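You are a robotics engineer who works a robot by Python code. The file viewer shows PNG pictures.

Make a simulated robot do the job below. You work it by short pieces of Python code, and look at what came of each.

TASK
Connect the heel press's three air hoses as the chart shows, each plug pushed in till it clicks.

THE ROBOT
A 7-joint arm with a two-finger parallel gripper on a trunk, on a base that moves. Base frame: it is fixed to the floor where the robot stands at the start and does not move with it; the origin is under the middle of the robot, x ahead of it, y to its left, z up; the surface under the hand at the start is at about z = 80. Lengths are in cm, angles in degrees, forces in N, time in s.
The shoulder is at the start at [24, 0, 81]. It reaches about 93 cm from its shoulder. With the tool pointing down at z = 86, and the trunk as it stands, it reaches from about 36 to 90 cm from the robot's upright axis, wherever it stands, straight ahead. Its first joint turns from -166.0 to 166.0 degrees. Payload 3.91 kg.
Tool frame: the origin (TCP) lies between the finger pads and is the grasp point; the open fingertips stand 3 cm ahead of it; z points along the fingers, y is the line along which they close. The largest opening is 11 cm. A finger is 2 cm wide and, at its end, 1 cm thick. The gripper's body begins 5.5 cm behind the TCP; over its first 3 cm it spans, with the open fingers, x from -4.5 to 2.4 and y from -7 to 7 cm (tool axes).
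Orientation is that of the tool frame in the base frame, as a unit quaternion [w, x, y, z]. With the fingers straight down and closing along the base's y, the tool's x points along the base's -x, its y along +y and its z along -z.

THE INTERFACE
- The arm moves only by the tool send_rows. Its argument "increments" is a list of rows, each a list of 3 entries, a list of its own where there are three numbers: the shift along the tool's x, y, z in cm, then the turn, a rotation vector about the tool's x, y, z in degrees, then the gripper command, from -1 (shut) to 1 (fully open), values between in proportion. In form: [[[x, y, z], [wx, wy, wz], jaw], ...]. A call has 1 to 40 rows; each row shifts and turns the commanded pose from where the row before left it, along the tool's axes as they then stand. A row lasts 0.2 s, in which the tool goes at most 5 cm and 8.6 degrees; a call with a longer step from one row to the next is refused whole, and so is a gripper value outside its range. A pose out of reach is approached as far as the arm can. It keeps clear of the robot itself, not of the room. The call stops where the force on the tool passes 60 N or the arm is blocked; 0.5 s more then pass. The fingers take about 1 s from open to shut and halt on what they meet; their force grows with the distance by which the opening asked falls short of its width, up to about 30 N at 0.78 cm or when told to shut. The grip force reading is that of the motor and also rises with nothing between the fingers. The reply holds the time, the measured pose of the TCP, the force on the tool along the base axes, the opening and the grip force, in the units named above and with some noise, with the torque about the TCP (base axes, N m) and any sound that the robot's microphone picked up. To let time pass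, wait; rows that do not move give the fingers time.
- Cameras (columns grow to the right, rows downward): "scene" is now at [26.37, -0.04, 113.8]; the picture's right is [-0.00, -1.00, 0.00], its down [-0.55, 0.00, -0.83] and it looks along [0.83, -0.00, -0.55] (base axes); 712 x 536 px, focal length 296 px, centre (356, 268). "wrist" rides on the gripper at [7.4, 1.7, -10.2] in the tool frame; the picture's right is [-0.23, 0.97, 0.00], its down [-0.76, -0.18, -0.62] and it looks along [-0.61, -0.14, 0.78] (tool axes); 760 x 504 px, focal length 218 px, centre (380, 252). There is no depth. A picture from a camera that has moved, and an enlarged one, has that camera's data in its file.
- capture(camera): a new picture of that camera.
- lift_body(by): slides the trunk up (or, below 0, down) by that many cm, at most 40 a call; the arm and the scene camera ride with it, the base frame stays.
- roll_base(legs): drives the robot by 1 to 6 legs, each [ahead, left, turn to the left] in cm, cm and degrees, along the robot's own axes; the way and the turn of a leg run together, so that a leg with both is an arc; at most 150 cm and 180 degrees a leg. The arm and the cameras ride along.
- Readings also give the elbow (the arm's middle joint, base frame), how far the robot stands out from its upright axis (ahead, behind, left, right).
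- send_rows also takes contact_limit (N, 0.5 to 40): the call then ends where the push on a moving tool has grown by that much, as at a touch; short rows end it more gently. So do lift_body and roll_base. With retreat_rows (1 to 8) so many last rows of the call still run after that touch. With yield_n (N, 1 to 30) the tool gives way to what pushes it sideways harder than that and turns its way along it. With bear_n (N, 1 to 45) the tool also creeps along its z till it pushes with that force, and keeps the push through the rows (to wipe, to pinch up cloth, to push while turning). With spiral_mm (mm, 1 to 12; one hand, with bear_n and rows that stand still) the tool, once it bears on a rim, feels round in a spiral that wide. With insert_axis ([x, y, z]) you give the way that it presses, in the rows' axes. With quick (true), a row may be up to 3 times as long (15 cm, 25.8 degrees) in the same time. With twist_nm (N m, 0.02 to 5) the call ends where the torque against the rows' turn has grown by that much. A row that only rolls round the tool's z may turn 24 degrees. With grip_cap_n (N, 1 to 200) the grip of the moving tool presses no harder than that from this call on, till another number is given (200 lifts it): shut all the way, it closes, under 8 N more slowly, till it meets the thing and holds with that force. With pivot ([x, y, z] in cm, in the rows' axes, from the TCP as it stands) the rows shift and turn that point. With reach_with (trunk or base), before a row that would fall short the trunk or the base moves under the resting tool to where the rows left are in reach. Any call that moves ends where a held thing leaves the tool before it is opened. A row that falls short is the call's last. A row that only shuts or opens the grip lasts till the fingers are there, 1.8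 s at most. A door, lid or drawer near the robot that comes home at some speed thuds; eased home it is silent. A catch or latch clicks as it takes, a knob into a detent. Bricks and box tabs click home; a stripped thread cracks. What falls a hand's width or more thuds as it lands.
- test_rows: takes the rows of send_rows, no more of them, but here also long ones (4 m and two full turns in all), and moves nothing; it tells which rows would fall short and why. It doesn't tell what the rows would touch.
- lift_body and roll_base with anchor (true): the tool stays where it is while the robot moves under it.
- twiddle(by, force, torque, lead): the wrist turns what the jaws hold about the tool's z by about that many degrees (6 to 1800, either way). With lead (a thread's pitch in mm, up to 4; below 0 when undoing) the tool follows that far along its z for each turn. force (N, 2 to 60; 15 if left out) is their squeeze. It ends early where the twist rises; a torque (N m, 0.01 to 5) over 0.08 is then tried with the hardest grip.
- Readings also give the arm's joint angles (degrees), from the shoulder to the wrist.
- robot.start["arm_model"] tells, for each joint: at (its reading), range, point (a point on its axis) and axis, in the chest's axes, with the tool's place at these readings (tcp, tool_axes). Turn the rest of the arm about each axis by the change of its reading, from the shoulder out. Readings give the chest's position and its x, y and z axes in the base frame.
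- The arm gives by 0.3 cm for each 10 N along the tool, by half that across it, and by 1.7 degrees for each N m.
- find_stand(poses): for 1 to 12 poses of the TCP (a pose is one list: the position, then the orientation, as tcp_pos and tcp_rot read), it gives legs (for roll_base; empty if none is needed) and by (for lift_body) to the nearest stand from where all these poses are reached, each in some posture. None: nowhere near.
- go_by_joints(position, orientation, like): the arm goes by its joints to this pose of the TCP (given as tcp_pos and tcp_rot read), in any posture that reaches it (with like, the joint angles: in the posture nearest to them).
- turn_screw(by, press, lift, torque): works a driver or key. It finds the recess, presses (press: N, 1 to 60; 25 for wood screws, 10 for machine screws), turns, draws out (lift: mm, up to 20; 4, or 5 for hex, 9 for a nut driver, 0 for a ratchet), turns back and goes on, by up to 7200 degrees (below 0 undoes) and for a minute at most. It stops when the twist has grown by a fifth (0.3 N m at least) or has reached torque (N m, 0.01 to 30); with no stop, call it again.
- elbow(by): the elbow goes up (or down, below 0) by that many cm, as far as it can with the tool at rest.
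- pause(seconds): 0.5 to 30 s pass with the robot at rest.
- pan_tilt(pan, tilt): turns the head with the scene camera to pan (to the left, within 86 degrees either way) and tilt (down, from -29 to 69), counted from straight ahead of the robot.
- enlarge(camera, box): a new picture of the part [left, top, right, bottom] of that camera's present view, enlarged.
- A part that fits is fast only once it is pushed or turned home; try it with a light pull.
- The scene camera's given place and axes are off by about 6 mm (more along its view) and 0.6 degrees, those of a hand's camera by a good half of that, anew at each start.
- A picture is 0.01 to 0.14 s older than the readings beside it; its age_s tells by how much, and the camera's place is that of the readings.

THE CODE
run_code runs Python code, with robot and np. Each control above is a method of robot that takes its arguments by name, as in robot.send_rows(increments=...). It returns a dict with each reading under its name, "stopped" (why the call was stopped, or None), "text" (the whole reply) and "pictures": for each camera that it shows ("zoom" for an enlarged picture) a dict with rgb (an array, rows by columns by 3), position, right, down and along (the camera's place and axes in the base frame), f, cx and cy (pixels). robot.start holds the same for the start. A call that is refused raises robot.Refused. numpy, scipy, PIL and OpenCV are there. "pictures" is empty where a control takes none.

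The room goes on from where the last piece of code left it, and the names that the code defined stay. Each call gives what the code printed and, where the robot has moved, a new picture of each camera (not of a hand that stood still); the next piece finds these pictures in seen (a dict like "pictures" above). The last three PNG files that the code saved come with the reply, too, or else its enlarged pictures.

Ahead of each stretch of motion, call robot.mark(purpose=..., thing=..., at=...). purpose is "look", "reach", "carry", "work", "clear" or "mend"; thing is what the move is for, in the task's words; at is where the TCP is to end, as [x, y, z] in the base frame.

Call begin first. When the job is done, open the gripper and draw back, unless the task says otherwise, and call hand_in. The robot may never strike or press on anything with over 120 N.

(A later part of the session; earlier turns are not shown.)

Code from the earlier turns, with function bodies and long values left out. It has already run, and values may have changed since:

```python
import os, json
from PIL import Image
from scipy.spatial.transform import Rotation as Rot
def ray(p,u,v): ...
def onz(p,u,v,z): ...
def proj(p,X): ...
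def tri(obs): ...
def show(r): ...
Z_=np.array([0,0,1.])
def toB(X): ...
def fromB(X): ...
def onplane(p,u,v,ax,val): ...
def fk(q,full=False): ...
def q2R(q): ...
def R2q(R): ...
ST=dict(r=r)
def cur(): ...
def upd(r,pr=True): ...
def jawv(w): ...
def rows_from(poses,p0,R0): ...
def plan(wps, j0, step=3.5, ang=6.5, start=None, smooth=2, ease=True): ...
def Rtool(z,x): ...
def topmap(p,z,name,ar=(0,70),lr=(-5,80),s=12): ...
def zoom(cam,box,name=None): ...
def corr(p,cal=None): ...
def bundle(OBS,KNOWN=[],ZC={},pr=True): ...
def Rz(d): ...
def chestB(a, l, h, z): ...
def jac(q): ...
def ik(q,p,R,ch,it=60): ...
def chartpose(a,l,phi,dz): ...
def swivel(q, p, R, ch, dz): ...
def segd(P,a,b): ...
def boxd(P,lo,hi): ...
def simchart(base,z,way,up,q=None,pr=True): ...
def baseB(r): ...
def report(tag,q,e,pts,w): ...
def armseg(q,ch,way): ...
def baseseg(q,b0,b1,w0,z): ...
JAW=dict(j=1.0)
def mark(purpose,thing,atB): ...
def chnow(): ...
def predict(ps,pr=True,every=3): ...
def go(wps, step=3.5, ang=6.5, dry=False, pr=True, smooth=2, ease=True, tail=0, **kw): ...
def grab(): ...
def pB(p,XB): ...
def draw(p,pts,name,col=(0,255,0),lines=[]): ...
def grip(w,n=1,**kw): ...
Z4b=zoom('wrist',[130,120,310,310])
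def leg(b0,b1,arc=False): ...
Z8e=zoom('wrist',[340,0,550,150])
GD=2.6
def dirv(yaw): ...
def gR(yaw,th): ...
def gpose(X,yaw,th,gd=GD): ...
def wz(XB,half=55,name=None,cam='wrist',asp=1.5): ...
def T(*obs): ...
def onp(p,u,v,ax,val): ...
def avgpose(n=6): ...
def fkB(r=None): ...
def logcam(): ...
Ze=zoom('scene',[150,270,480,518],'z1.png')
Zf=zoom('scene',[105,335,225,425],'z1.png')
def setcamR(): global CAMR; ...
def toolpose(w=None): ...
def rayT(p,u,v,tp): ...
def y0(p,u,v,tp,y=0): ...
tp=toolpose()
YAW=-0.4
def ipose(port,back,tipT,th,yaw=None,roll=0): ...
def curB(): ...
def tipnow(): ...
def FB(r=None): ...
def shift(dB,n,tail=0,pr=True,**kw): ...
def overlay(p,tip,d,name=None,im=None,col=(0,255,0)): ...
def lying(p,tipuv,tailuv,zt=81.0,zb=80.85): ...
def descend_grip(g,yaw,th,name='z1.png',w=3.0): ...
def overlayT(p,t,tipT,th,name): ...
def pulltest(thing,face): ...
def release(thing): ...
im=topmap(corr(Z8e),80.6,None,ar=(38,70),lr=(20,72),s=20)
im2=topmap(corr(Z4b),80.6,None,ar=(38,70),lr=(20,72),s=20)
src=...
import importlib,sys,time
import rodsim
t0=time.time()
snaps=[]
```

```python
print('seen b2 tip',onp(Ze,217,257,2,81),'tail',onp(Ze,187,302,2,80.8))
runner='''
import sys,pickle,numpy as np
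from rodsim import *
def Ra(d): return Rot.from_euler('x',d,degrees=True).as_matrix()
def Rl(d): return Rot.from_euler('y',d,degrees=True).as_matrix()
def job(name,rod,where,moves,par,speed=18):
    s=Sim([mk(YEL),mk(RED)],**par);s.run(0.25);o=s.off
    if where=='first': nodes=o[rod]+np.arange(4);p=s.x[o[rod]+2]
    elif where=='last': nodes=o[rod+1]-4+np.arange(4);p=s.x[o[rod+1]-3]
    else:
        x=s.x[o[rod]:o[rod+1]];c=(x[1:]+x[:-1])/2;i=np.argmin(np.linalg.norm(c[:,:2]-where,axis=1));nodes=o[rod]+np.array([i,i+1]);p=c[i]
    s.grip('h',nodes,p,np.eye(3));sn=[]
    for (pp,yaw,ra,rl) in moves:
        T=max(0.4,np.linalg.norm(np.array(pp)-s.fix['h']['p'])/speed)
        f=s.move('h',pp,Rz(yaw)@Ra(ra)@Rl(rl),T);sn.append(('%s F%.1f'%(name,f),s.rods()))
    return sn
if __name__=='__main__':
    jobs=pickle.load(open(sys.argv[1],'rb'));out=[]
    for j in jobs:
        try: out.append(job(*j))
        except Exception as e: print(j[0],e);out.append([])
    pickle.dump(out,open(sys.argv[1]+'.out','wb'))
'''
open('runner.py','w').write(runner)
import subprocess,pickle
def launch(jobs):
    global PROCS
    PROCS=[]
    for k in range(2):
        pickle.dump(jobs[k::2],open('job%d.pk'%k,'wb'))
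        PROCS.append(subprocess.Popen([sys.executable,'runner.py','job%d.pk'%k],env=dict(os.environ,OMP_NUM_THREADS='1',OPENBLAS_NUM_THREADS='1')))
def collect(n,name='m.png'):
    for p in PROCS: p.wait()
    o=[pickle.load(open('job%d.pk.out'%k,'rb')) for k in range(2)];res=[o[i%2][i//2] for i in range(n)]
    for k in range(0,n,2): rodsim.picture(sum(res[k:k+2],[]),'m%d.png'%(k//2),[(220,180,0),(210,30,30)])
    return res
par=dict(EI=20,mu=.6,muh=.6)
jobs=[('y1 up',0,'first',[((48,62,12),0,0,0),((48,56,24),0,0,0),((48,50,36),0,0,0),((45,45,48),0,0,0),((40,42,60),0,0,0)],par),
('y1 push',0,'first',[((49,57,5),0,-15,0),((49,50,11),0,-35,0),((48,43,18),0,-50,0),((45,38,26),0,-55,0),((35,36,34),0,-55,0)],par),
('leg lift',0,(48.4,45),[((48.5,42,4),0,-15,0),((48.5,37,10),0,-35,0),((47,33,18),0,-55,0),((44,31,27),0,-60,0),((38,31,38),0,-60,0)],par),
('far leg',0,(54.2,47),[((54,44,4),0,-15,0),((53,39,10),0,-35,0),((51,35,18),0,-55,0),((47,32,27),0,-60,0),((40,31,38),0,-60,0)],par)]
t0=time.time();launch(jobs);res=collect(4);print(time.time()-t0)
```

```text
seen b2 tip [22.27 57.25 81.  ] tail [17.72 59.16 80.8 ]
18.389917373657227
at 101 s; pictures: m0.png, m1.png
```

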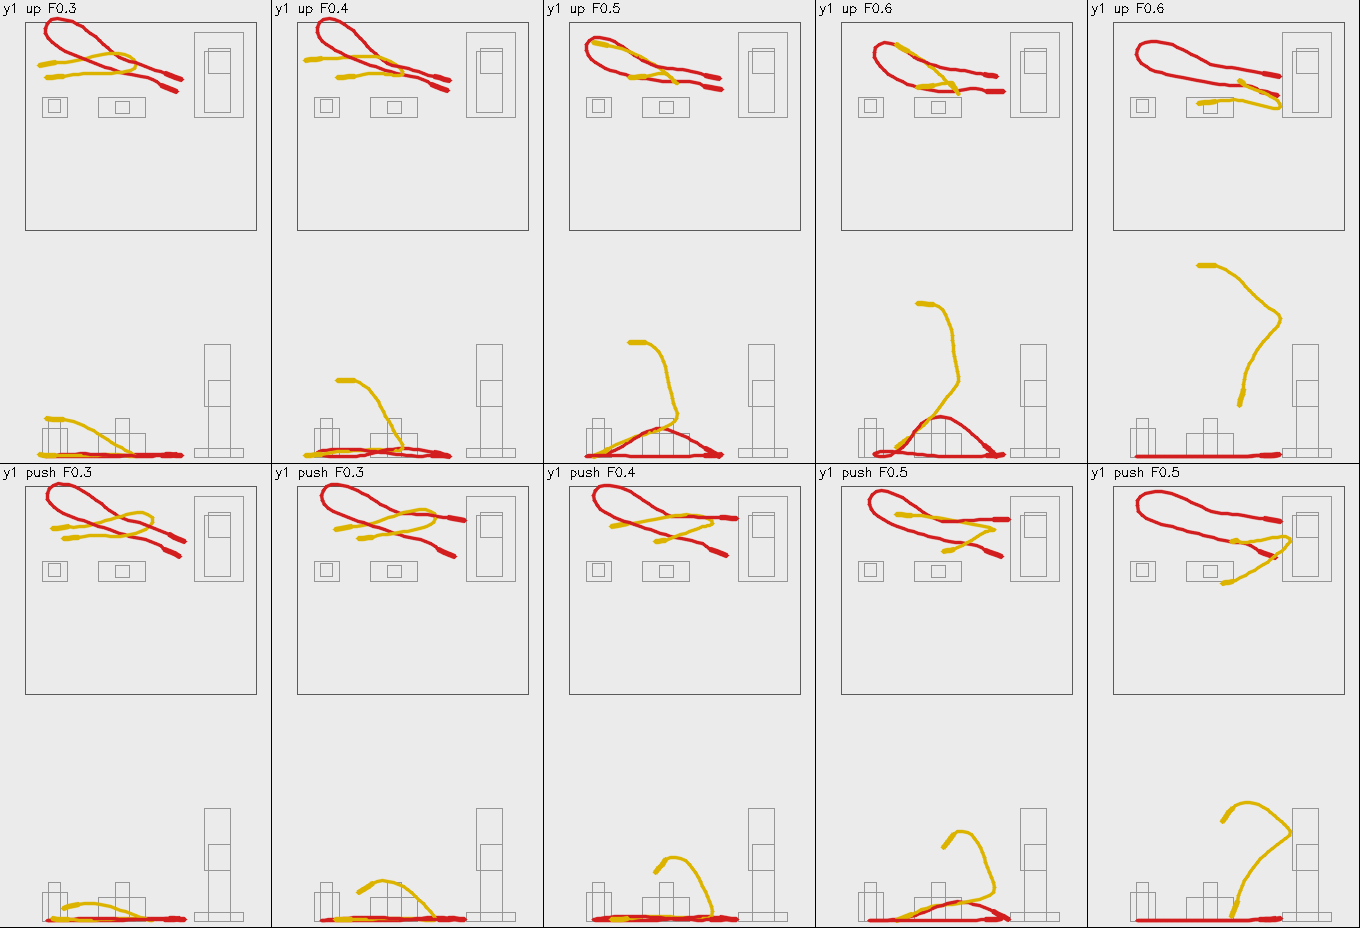

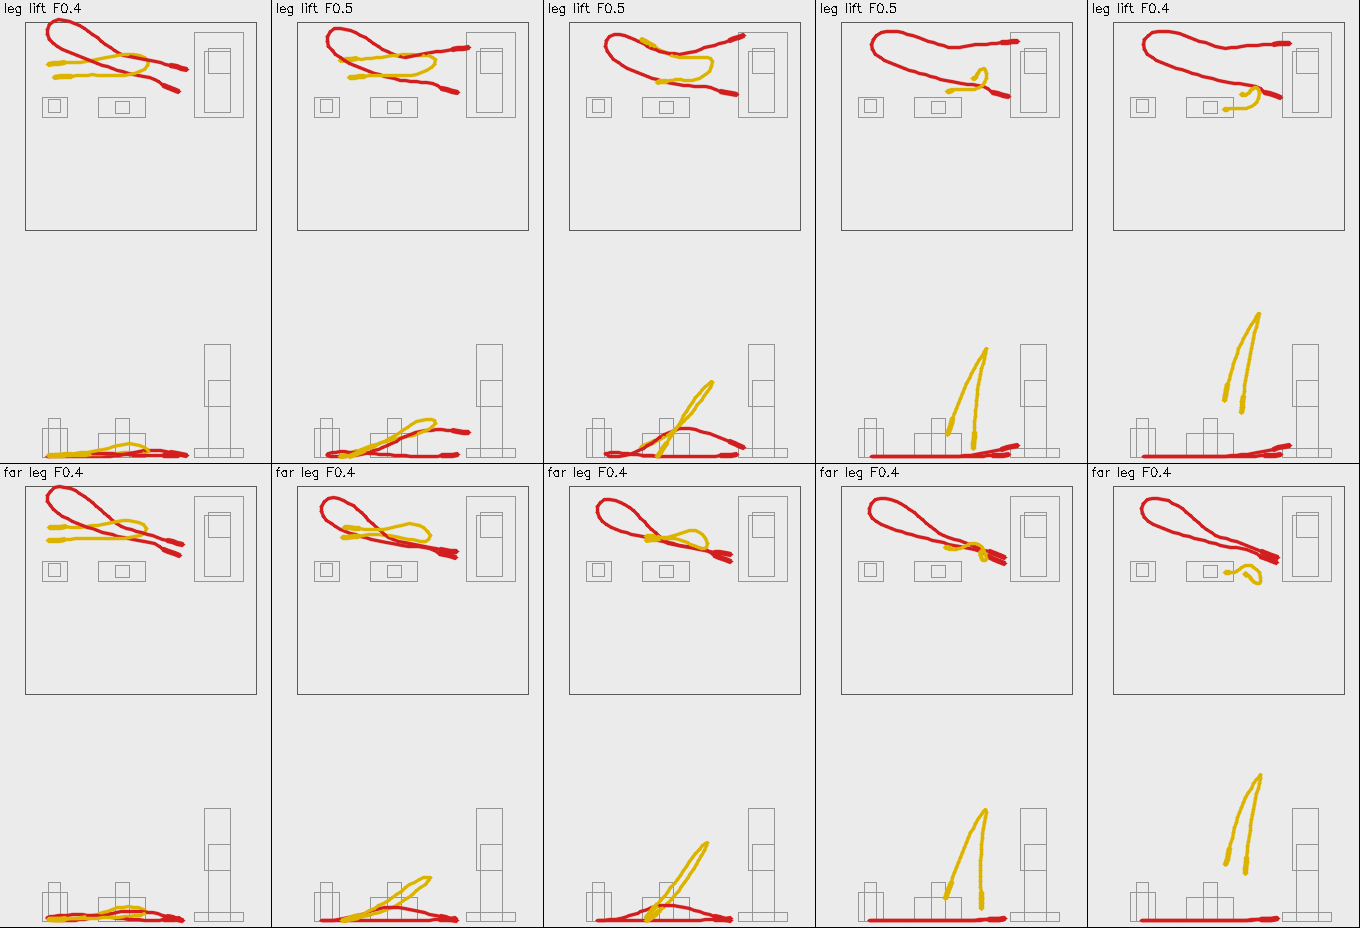

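```python
mvA=[((48,57,9),0,-10,0),((48,50,20),0,-20,0),((47,44,31),0,-30,0),((44,40,42),0,-30,0),((36,40,50),0,-30,0)]
pars=[dict(EI=20,mu=1,muh=1,pw=.08),dict(EI=20,mu=1,muh=1,pw=.03),dict(EI=27,mu=.4,muh=1,pw=.03),dict(EI=25,mu=.6,muh=.6,pw=.2)]
jobs=[('A%d'%i,0,'first',mvA,p) for i,p in enumerate(pars)]
launch(jobs);res=collect(4)
```

```text
at 101 s; pictures: m0.png, m1.png
```

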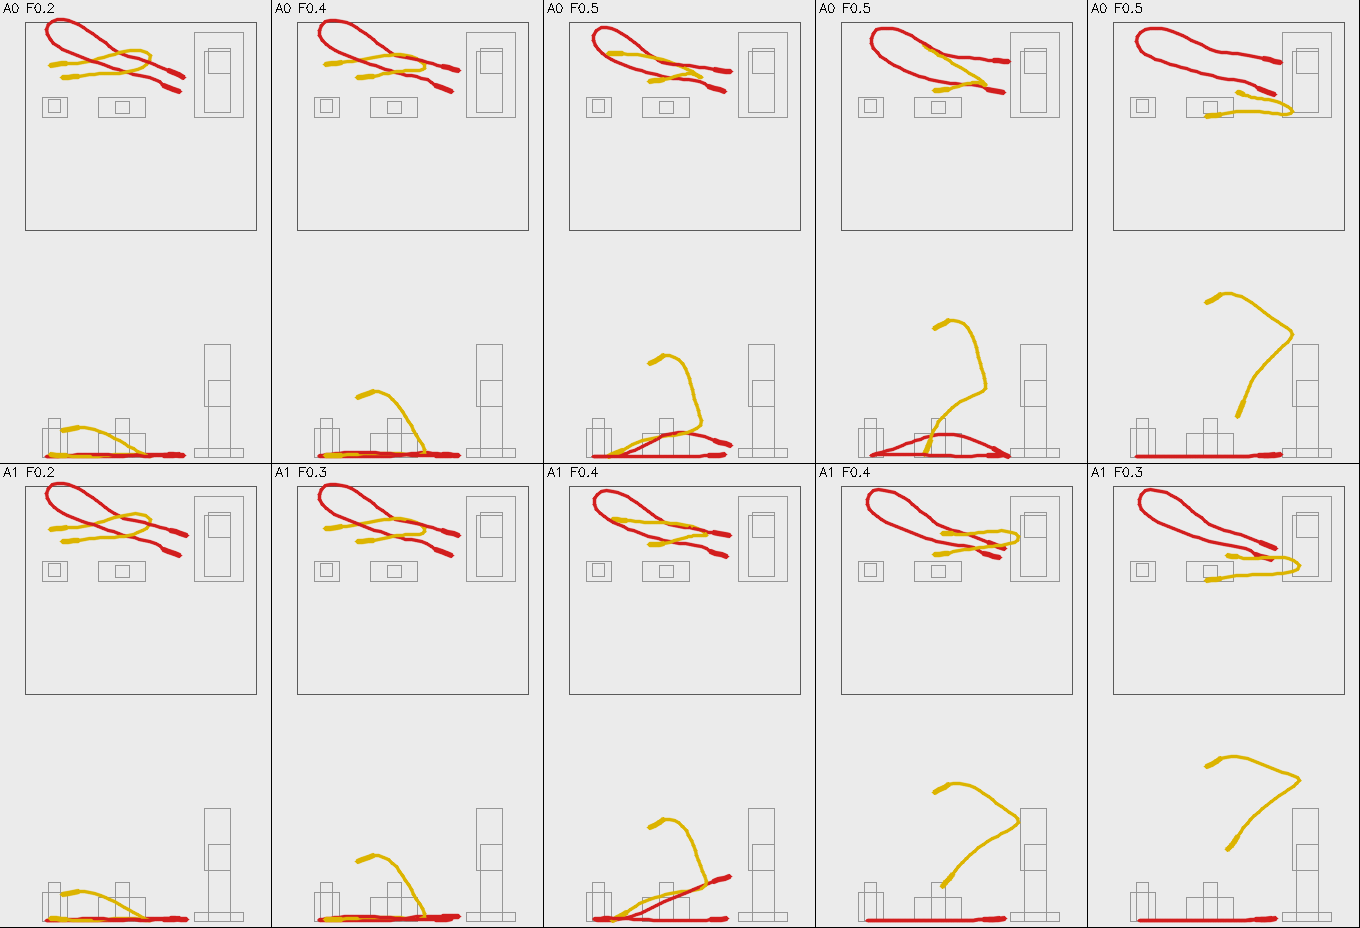

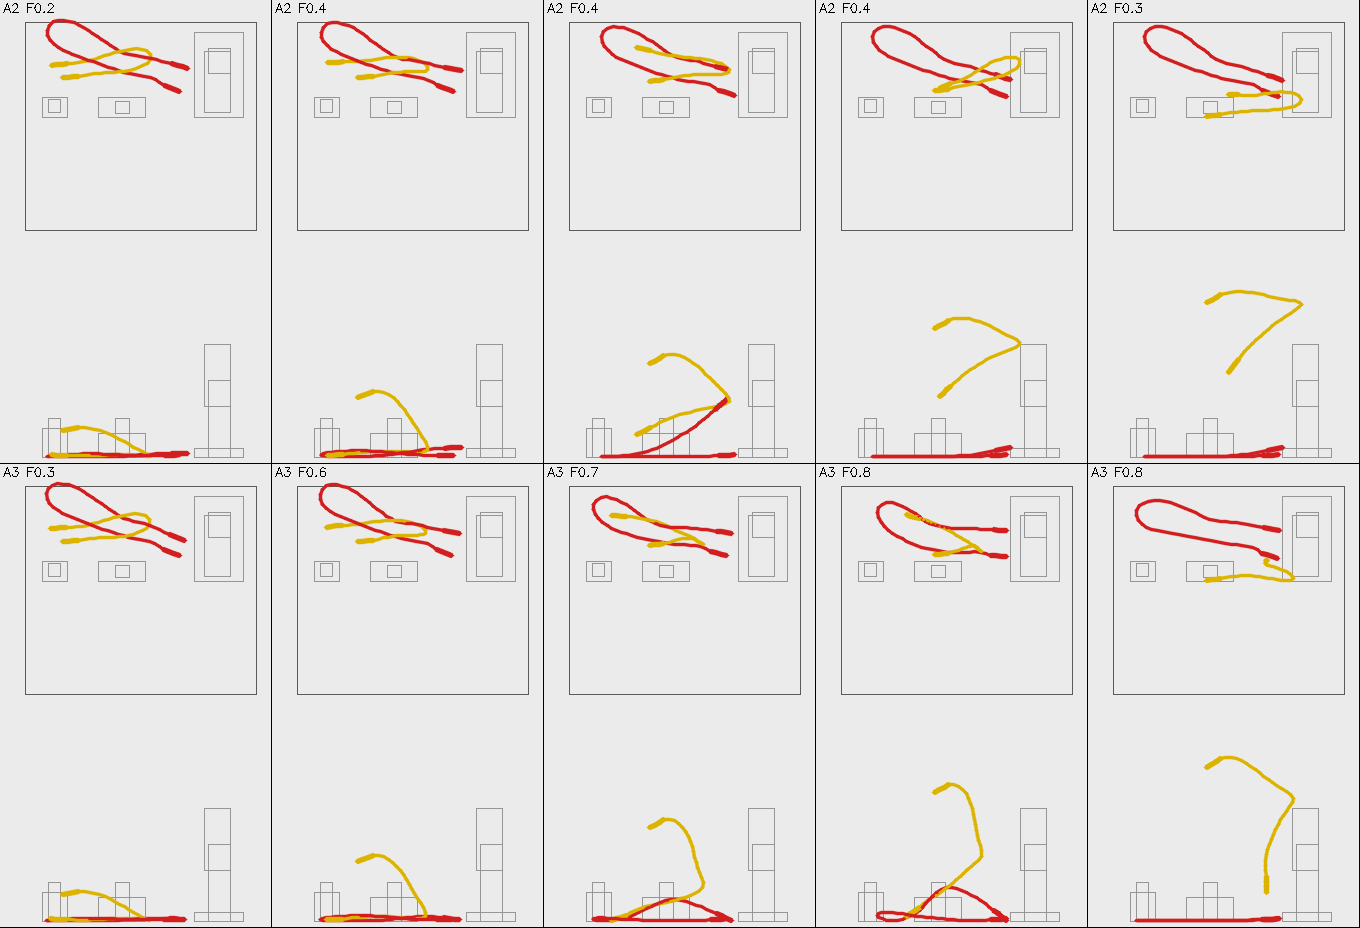

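```python
tipy,dy,yawy=lying(Z8e,(542,173),(476,209),81.05,80.85)
print('reg back',onp(Z8e,538,103,2,89.0),'knob',onp(Z8e,640,84,2,92.1))
def gR(yaw,th,roll=0):
    d=dirv(yaw);t=np.radians(th);return Rot.from_rotvec(d*np.radians(roll)).as_matrix()@Rtool(d*np.sin(t)-Z_*np.cos(t),-d)
def gpose(X,yaw,th,gd=GD,roll=0):
    R=gR(yaw,th,roll);return np.array(X,float)-gd*R[:,2],R
print(gR(yawy,18,5)[:,2])
g=tipy-dy*3.5;g[2]=80.9
p,R=toolpose()
wp=[(p+[-2.5,0,6],R,3.0),gpose([31,61,97.5],25,18)+(2.8,),gpose([45,62,97.5],yawy-5,18,roll=3)+(2.8,),gpose(g+[0.6,0,12],yawy,18,roll=5)+(2.8,),gpose(g+[0.3,0,5.5],yawy,18,roll=5)+(2.8,)]
ps=go(wp,step=3,dry=True)
```

```text
tip [47.45 66.61 81.05] yaw 95.3 len 5.01
reg back [41.06 58.88 89.  ] knob [41.16 62.73 92.1 ]
[-0.11  0.3  -0.95]
2 [31. 63. 92.] [ 16.  91. -98. 110.  72. -83.  97.] err 0.0 elb [ 24.  27. 117.] wr [ 25.  63. 112.]
5 [30. 61. 98.] [ 22.  96. -93. 115.  77. -81.  78.] err 0.0 elb [ 23.  23. 120.] wr [ 24.  59. 117.]
8 [ 33.  61. 100.] [ 25.  96. -90. 112.  81. -76.  53.] err 0.0 elb [ 22.  21. 121.] wr [ 28.  57. 119.]
11 [ 37.  61. 100.] [ 25.  93. -89. 103.  88. -74.  24.] err 0.0 elb [ 22.  21. 119.] wr [ 34.  56. 120.]
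14 [ 41.  61. 100.] [ 22.  91. -87.  90.  95. -76.  -5.] err 0.0 elb [ 23.  23. 118.] wr [ 40.  55. 119.]
17 [46. 61. 99.] [ 16.  88. -86.  73. 100. -80. -34.] err 0.0 elb [ 24.  27. 116.] wr [ 47.  55. 118.]
20 [48. 62. 93.] [  9.  84. -87.  57. 100. -80. -47.] err 0.0 elb [ 24.  31. 113.] wr [ 51.  56. 112.]
22 [48. 62. 89.] [  8.  81. -89.  56.  98. -78. -49.] err 0.0 elb [ 24.  32. 111.] wr [ 51.  56. 108.]
23 every row is in reach
at 101 s; pictures: scene, wrist
```

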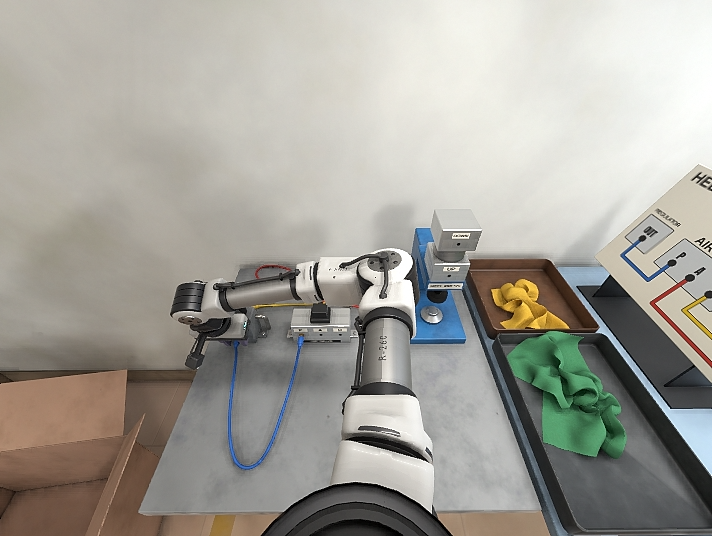

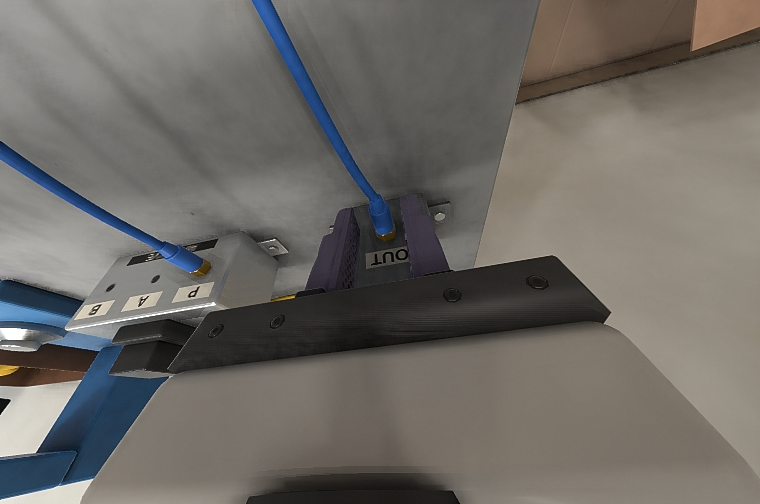

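```python
mark('reach','yellow air hose, first plug',gpose(g,yawy,18,roll=5)[0])
r=go(wp,step=3)
Zc=wz(g,70);overlay(Zc,tipy,dy,'z1.png')
Zd=wz(g+[-3,-2,6],45,'z2.png',cam='scene')
```

```text
stopped None
clock: 106.8
tcp_pos: [128.81, 12.01, 88.52]
tcp_rot: [0.121, -0.439, 0.883, 0.111]
ft_force: [-0.5, -0.8, 0.3]
wrist_torque: [0.01, -0.02, 0.0]
grip_width: 2.84
grasp_force: 0.0
joint angles: [8.3, 80.1, -86.8, 56.5, 97.0, -78.6, -48.3]
elbow: [90.27, 4.89, 110.09]
joints allow a turn about the tool's z of: [220.0, -120.0]
trunk travel left (down, up): [-67.8, 0.4]
robot x, y, heading: [46.65, 45.83, -41.3]
stands out: [91.7, 34.0, 34.0, 34.0]
chest position: [57.18, 36.46, 116.28]
chest axes: [[0.7496, -0.6619, 0.0], [0.6619, 0.7496, 0.0], [0.0, 0.0, 1.0]]
head pan, tilt: [0.0, 41.9]
tcpB [48.28 62.44 88.52] elbowB [ 24.08  31.61 110.09]
at 107 s; pictures: scene, wrist, z1.png, z2.png
```

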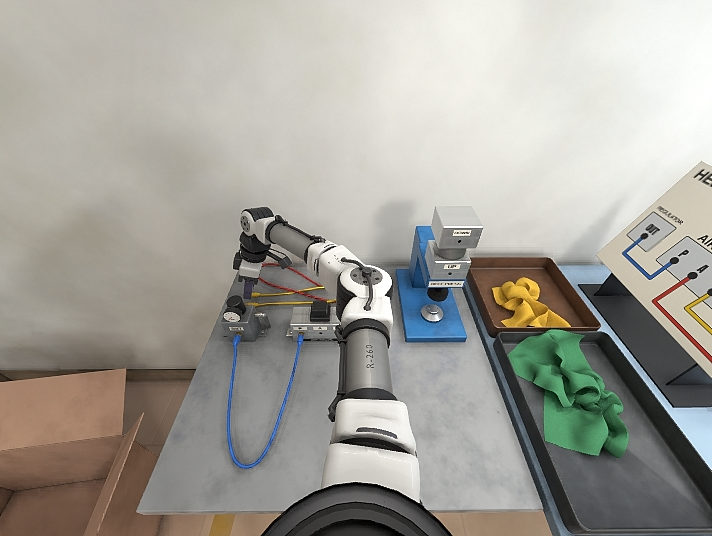

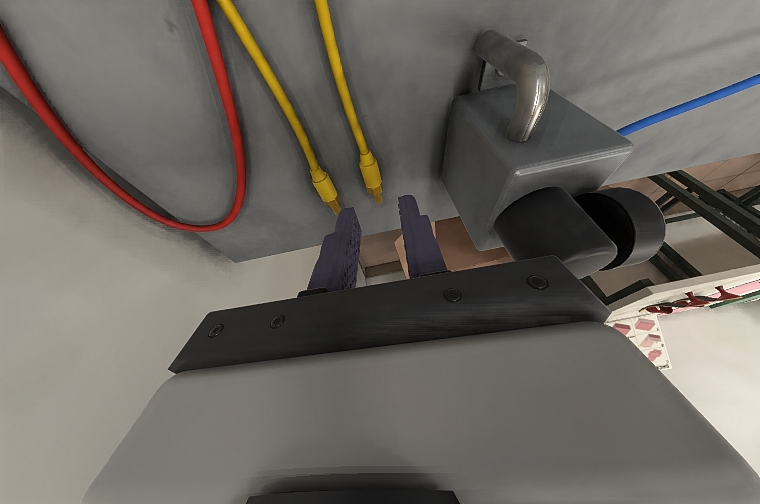

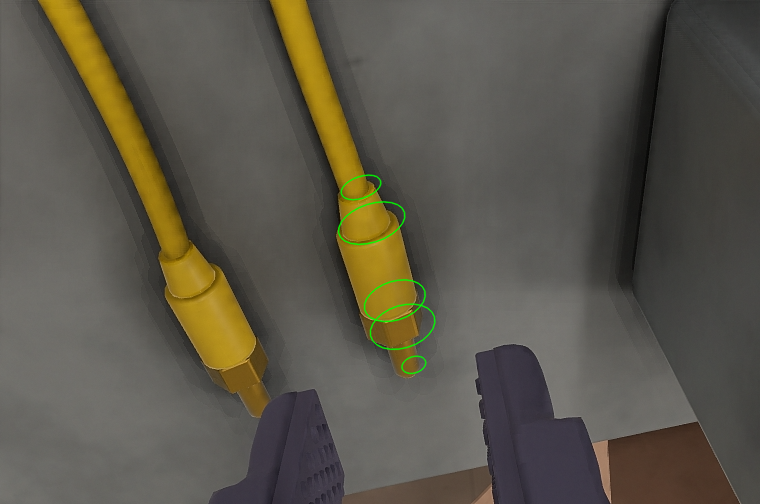

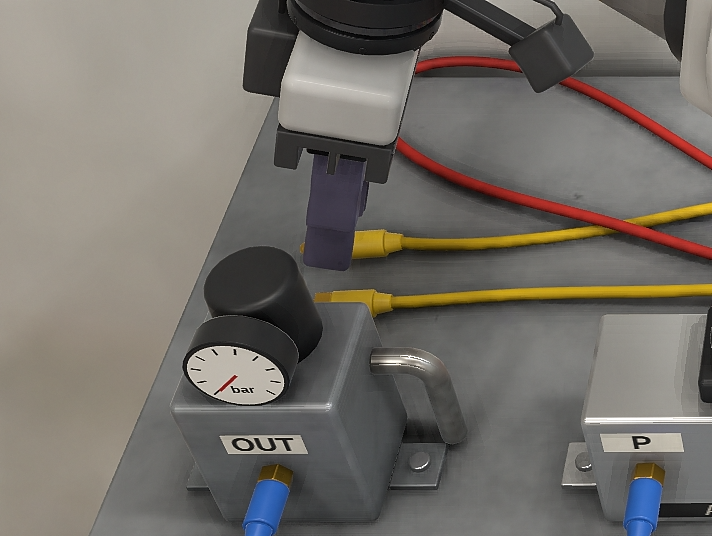

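```python
tipy,dy,yawy=lying(Zc,(408,374),(356,191),81.05,80.85)
g=tipy-dy*3.5;g[2]=80.9
def descend_grip(g,yaw,th,name='z1.png',w=3.0,roll=0):
    g=np.array(g,float)
    r=go([gpose(g+[0,0,0.8],yaw,th,roll=roll)+(w,)],step=1.2,pr=False,contact_limit=6)
    if r['stopped']: print('EARLY',r['stopped'],toolpose()[0],FB());return None
    r=go([gpose(g,yaw,th,roll=roll)],step=0.3,ease=False,contact_limit=4,pr=False);print(r['stopped'],toolpose()[0],FB())
    JAW['j']=-1.0;r=robot.send_rows(increments=[[[0,0,0],[0,0,0],-1.0]]*2);ST['r']=r;print('width',r['grip_width'],'F',FB(),r['joint angles'])
    return zoom('wrist',[320,185,440,265],name)
Zg3=descend_grip(g,yawy,18,'z1.png',2.8,roll=5)
t=toolpose();print('tipT',t[1].T@(tipy-t[0]),'pitch',np.degrees(np.arcsin((t[1].T@dy)[2])))
```

```text
tip [47.64 66.66 81.05] yaw 94.3 len 5.06
stopped in row 4: the force on the tool changed by as much as was asked; the commanded pose now lies on the row's line, as far along as the tool got [48.1  62.45 83.34] [ 0.75 -0.4   0.  ]
width 1.27 F [-0.05 -0.23  0.02] [6.7, 76.3, -88.7, 52.9, 95.4, -74.8, -50.0]
tipT [-3.33 -0.08  3.46] pitch 15.562665441314168
at 112 s; pictures: scene, wrist, z1.png
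```

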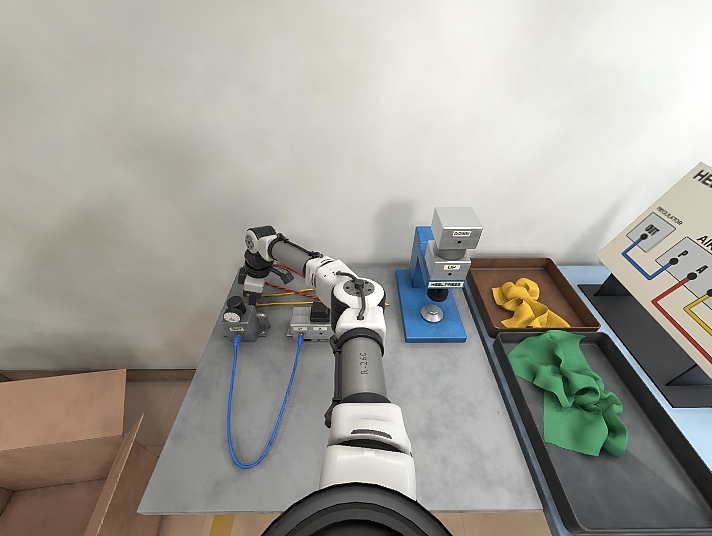

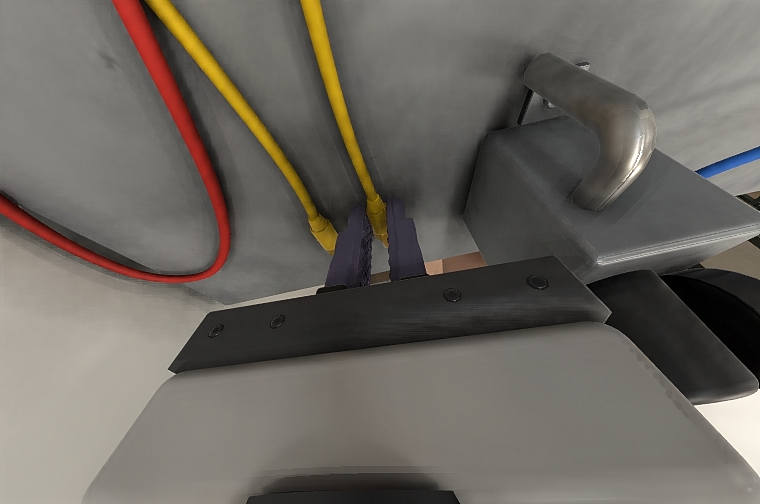

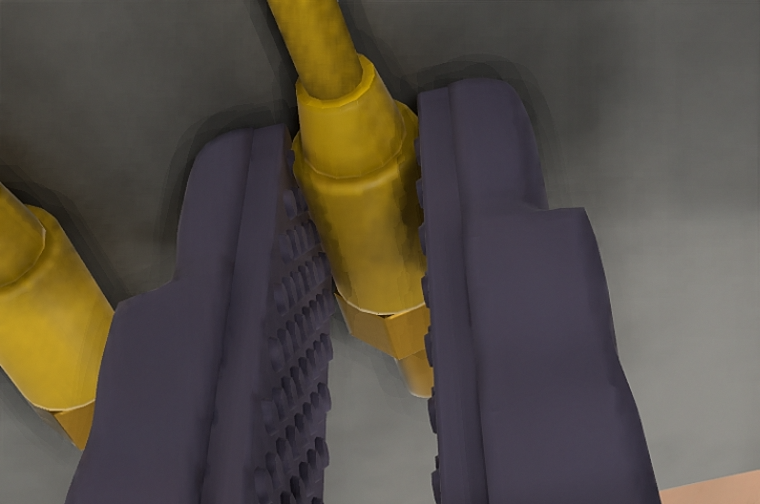

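```python
wpA=[gpose([48.3,59,89],yawy,8,roll=3),gpose([47.5,53,100],yawy,-2),gpose([46,49,111],yawy,-10)]
wpB=[gpose([43,46,122],yawy,-10),gpose([36,45,130],yawy,-10)]
ps=go(wpA+wpB,step=2.5,dry=True)
```

```text
2 [48. 60. 88.] [ 10.  82. -90.  59.  94. -80. -46.] err 0.0 elb [ 24.  31. 111.] wr [ 50.  56. 108.]
5 [48. 57. 94.] [ 13.  89. -90.  65.  94. -87. -42.] err 0.0 elb [ 24.  29. 115.] wr [ 49.  55. 115.]
8 [ 48.  54. 101.] [ 16.  95. -89.  70.  95. -93. -40.] err 0.0 elb [ 24.  27. 120.] wr [ 48.  54. 121.]
11 [ 47.  51. 107.] [  17.  101.  -88.   71.   97. -100.  -40.] err 0.0 elb [ 23.  26. 124.] wr [ 47.  53. 128.]
14 [ 46.  49. 114.] [  18.  108.  -86.   71.   99. -107.  -42.] err 0.0 elb [ 22.  26. 128.] wr [ 45.  53. 134.]
17 [ 44.  47. 121.] [  20.  113.  -82.   70.  102. -112.  -43.] err 0.0 elb [ 21.  25. 131.] wr [ 44.  51. 141.]
20 [ 41.  46. 127.] [  24.  121.  -82.   71.  111. -114.  -43.] err 0.0 elb [ 18.  24. 135.] wr [ 41.  50. 147.]
23 [ 37.  46. 132.] [  31.  121.  -71.   80.  113. -114.  -38.] err 2.4 elb [ 16.  21. 136.] wr [ 35.  47. 151.]
24 [ 36.  45. 133.] [  33.  121.  -69.   81.  113. -114.  -37.] err 2.9 elb [ 16.  20. 136.] wr [ 34.  47. 152.]
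25 would fall short: row 23, 24, 25 (row 23: joint 2, 6 at its end (1 is at the shoulder); short by 0.8 cm and 0.0 degrees; another posture of the arm reaches the last pose; with reach_with the robot looks for a place from which the rows are in reach)
at 112 s; pictures: scene, wrist
```

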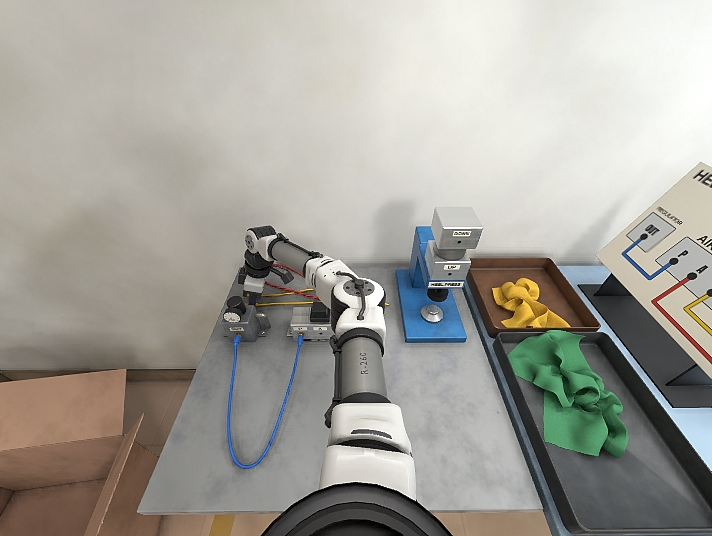

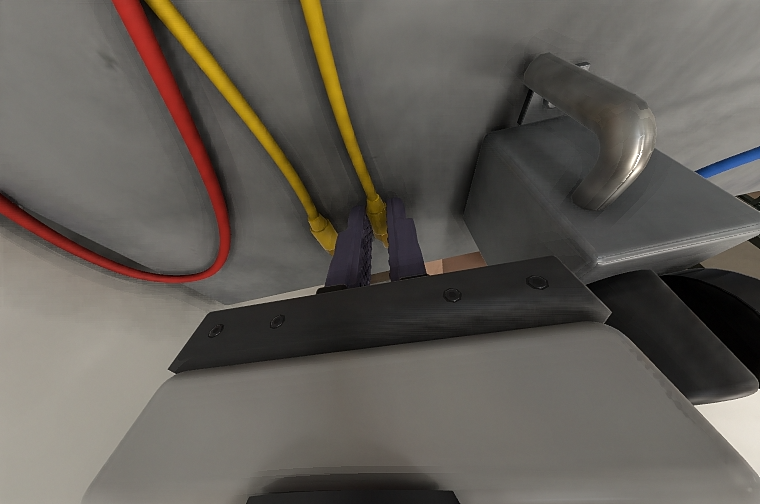

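```python
mark('carry','yellow air hose, out of the red one',wpA[-1][0])
r=go(wpA,step=2.2)
Zd=zoom('scene',[215,130,485,335],'z2.png')
```

```text
stopped None
clock: 115.8
tcp_pos: [118.49, 3.76, 113.39]
tcp_rot: [-0.075, -0.443, 0.892, -0.04]
ft_force: [0.4, 0.0, -0.7]
wrist_torque: [0.01, -0.07, 0.0]
grip_width: 1.27
grasp_force: 29.8
joint angles: [18.0, 107.0, -86.1, 70.7, 98.2, -106.4, -41.2]
elbow: [85.12, 2.0, 127.19]
joints allow a turn about the tool's z of: [220.0, -130.0]
trunk travel left (down, up): [-67.9, 0.3]
robot x, y, heading: [46.65, 45.83, -41.3]
stands out: [87.1, 34.0, 34.0, 34.0]
chest position: [57.23, 36.48, 116.37]
chest axes: [[0.7496, -0.6619, -0.0001], [0.6619, 0.7496, 0.0001], [0.0, -0.0002, 1.0]]
head pan, tilt: [0.0, 41.9]
tcpB [ 46.    49.43 113.39] elbowB [ 22.13  26.04 127.19]
at 117 s; pictures: scene, wrist, z2.png
```

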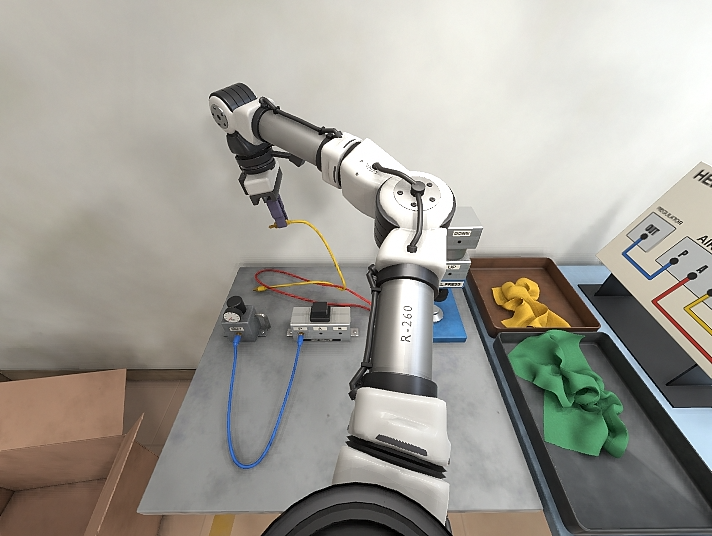

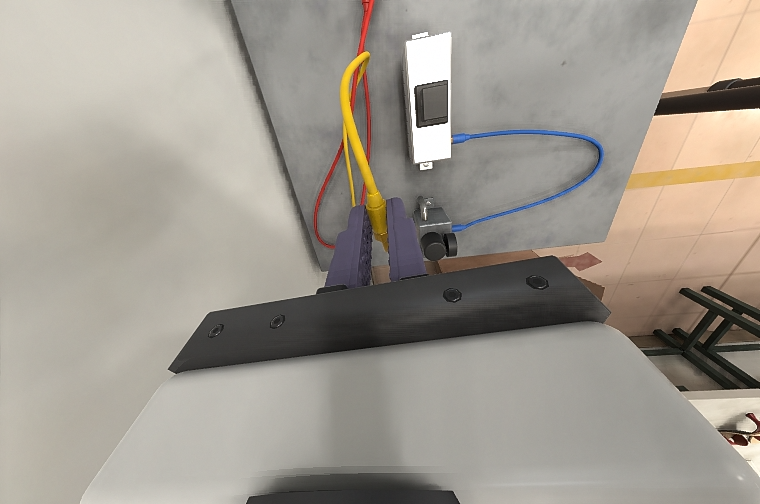

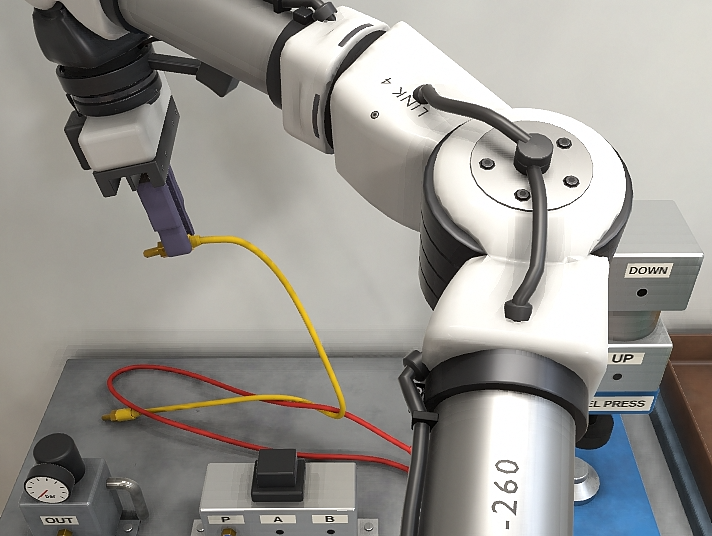

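```python
Zf3=zoom('scene',[250,190,320,243],'z1.png');tp3=toolpose()
wpB=[gpose([44,46,122],yawy,-10,roll=-10),gpose([40,45,130],yawy,-10,roll=-22)]
ps=go(wpB,step=2.2,dry=True)
```

```text
2 [ 45.  48. 118.] [  21.  111.  -83.   74.   99. -107.  -40.] err 0.0 elb [ 21.  24. 129.] wr [ 43.  52. 138.]
5 [ 44.  47. 123.] [  25.  115.  -79.   77.   99. -108.  -40.] err 0.0 elb [ 19.  23. 132.] wr [ 40.  50. 143.]
8 [ 41.  46. 129.] [  30.  120.  -73.   83.   99. -107.  -37.] err 0.0 elb [ 17.  21. 135.] wr [ 35.  49. 148.]
11 [ 39.  45. 132.] [  34.  123.  -68.   87.   99. -106.  -35.] err 0.0 elb [ 15.  19. 137.] wr [ 31.  48. 151.]
12 every row is in reach
at 118 s; pictures: scene, wrist, z1.png
```

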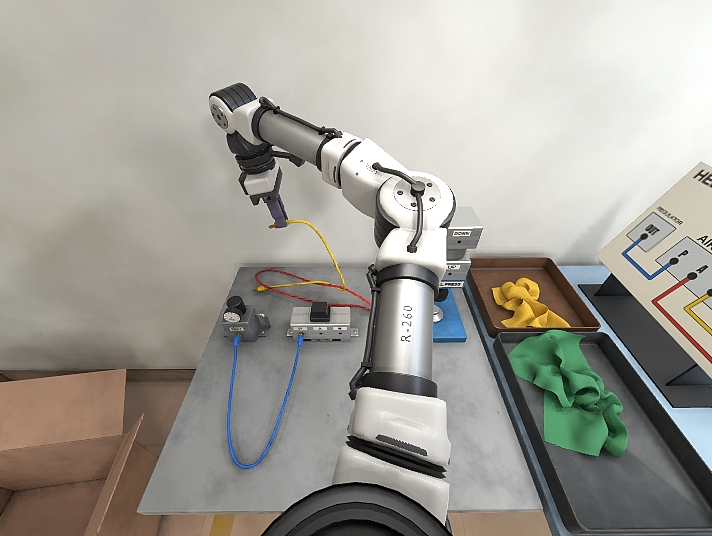

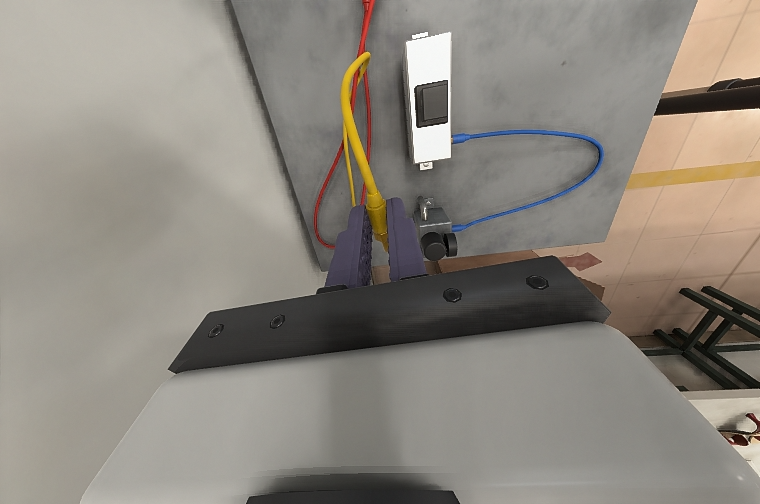

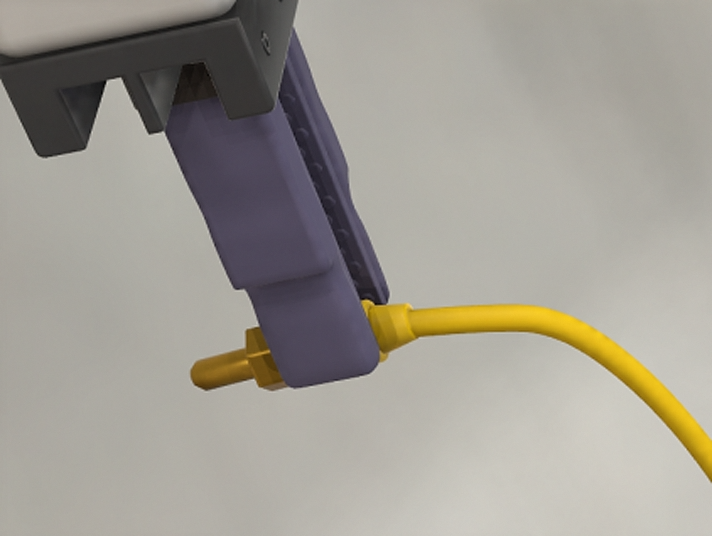

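```python
a=y0(Zf3,191,377,tp3);b=y0(Zf3,410,321,tp3);print('scene',a,b,np.linalg.norm(a-b),np.degrees(np.arctan2((a-b)[2],-(a-b)[0])))
print('finger tip mid (y=+1.3)',y0(Zf3,335,380,tp3,1.3),y0(Zf3,335,380,tp3,-1.3))
mark('carry','yellow air hose, out of the red one',wpB[-1][0])
r=go(wpB,step=2.0)
Zd=zoom('scene',[215,110,515,335],'z2.png')
```

```text
scene [-3.56  0.    3.18] [1.52 0.   2.85] 5.094541995693426 3.687262055598197
finger tip mid (y=+1.3) [-0.14  1.3   3.15] [-0.97 -1.3   4.78]
stopped None
clock: 120.7
tcp_pos: [110.94, 5.41, 132.29]
tcp_rot: [0.007, -0.422, 0.882, -0.208]
ft_force: [-0.5, -0.4, -1.0]
wrist_torque: [0.06, -0.03, 0.01]
grip_width: 1.27
grasp_force: 30.0
joint angles: [33.1, 121.8, -67.8, 86.4, 97.5, -107.7, -35.1]
elbow: [75.9, 1.61, 136.24]
joints allow a turn about the tool's z of: [200.0, -130.0]
trunk travel left (down, up): [-67.9, 0.3]
robot x, y, heading: [46.65, 45.83, -41.3]
stands out: [78.0, 34.0, 34.0, 34.0]
chest position: [57.24, 36.48, 116.44]
chest axes: [[0.7496, -0.6619, -0.0002], [0.6619, 0.7496, 0.0001], [0.0001, -0.0002, 1.0]]
head pan, tilt: [0.0, 41.9]
tcpB [ 39.24  45.67 132.29] elbowB [ 15.47  19.65 136.24]
at 121 s; pictures: scene, wrist, z2.png
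```

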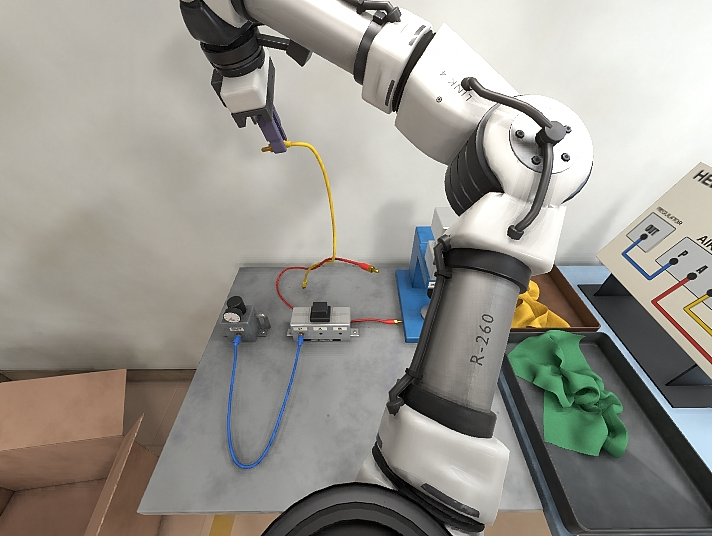

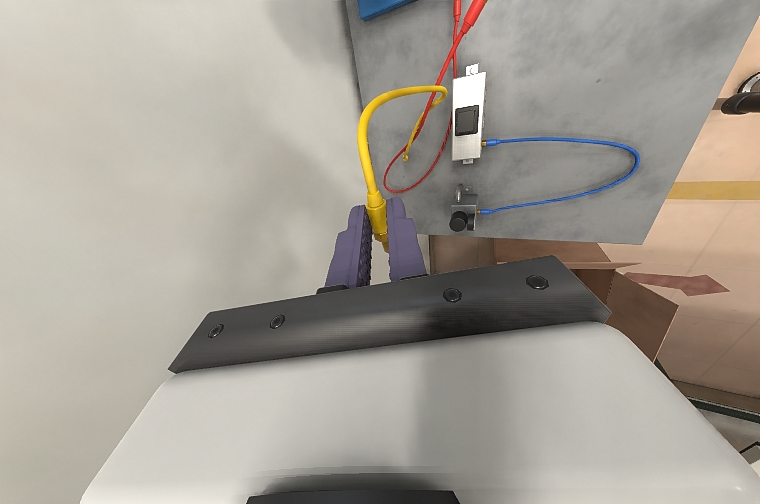

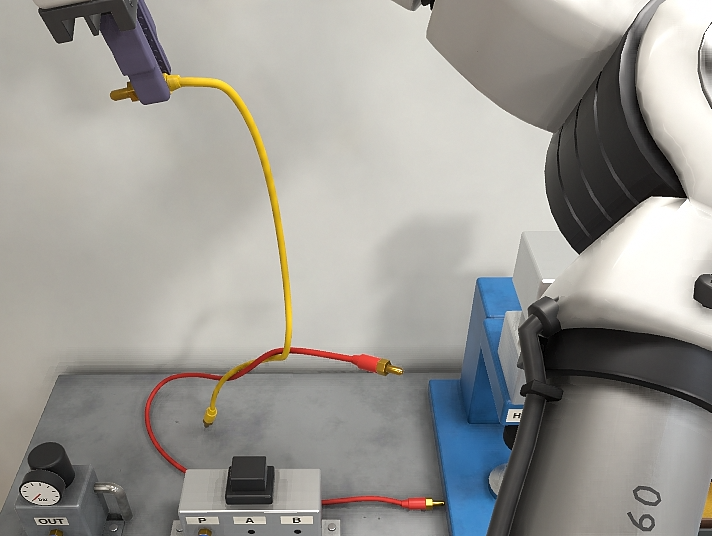

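```python
Za=zoom('scene',[265,235,415,348],'z1.png');Zb=zoom('wrist',[290,0,590,200],'z2.png');Zg4=zoom('wrist',[320,185,440,265],'z3.png')
Zf4=zoom('scene',[245,115,315,168]);tp4=toolpose()
```

```text
at 122 s; pictures: z1.png, z2.png, z3.png
```

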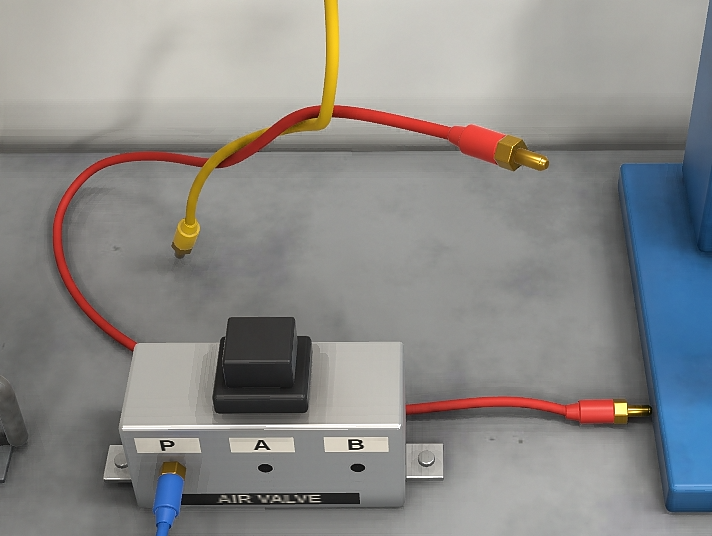

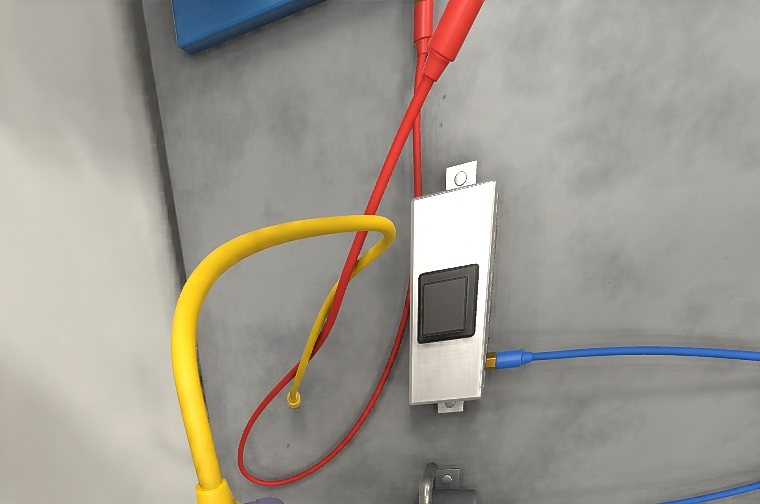

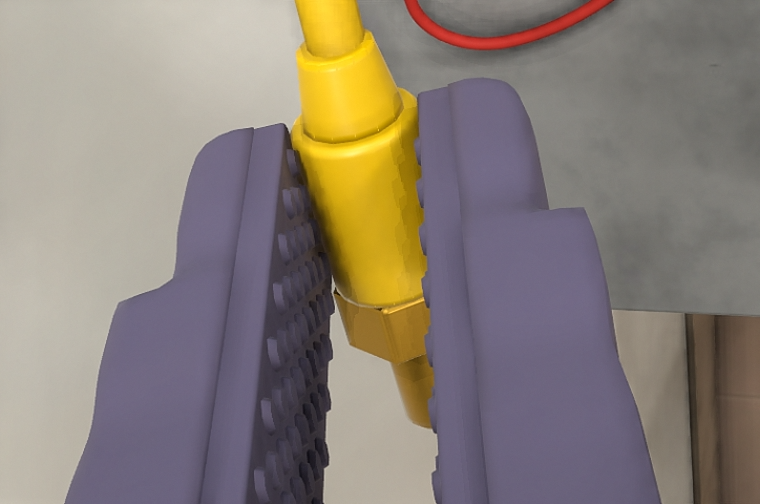

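```python
for n,(a,b) in dict(y2=((181,248),(294,401)),wrap=((215,163),(318,345)),mid=((268,137),(343,285)),yap=((327,122),(390,232)),r2t=((450,132),(430,80)),r1t=((566,411),(422,55))).items(): print(n,T((Za,*a),(Zb,*b)))
Image.fromarray(Zf4['rgb']).save('z1.png')
mvR=[((48.3,59,9),0,-10,0),((47.5,53,20),0,-20,0),((46,49,31),0,-17,0),((44,46,42),0,-15,-10),((40,45,50),0,-12,-22)]
pars=[dict(EI=20,mu=1,muh=1.5,pw=.08),dict(EI=25,mu=.6,muh=2.0,pw=.08),dict(EI=20,mu=.6,muh=1.0,pw=.08),dict(EI=28,mu=.6,muh=1.3,pw=.12)]
jobs=[('R%d'%i,0,'first',mvR,p,12) for i,p in enumerate(pars)]
launch(jobs);res=collect(4)
```

```text
y2 (array([53.81, 48.86, 82.18]), [0.12, 0.12])
wrap (array([46.72, 43.73, 96.17]), [0.86, 0.86])
mid (array([ 43.46,  40.22, 100.96]), [0.88, 0.88])
yap (array([ 40.03,  37.58, 104.73]), [0.21, 0.21])
r2t (array([ 38.01,  32.05, 105.79]), [0.06, 0.06])
r1t (array([41.44, 25.02, 80.91]), [0.01, 0.01])
at 122 s; pictures: z1.png, m0.png, m1.png
```

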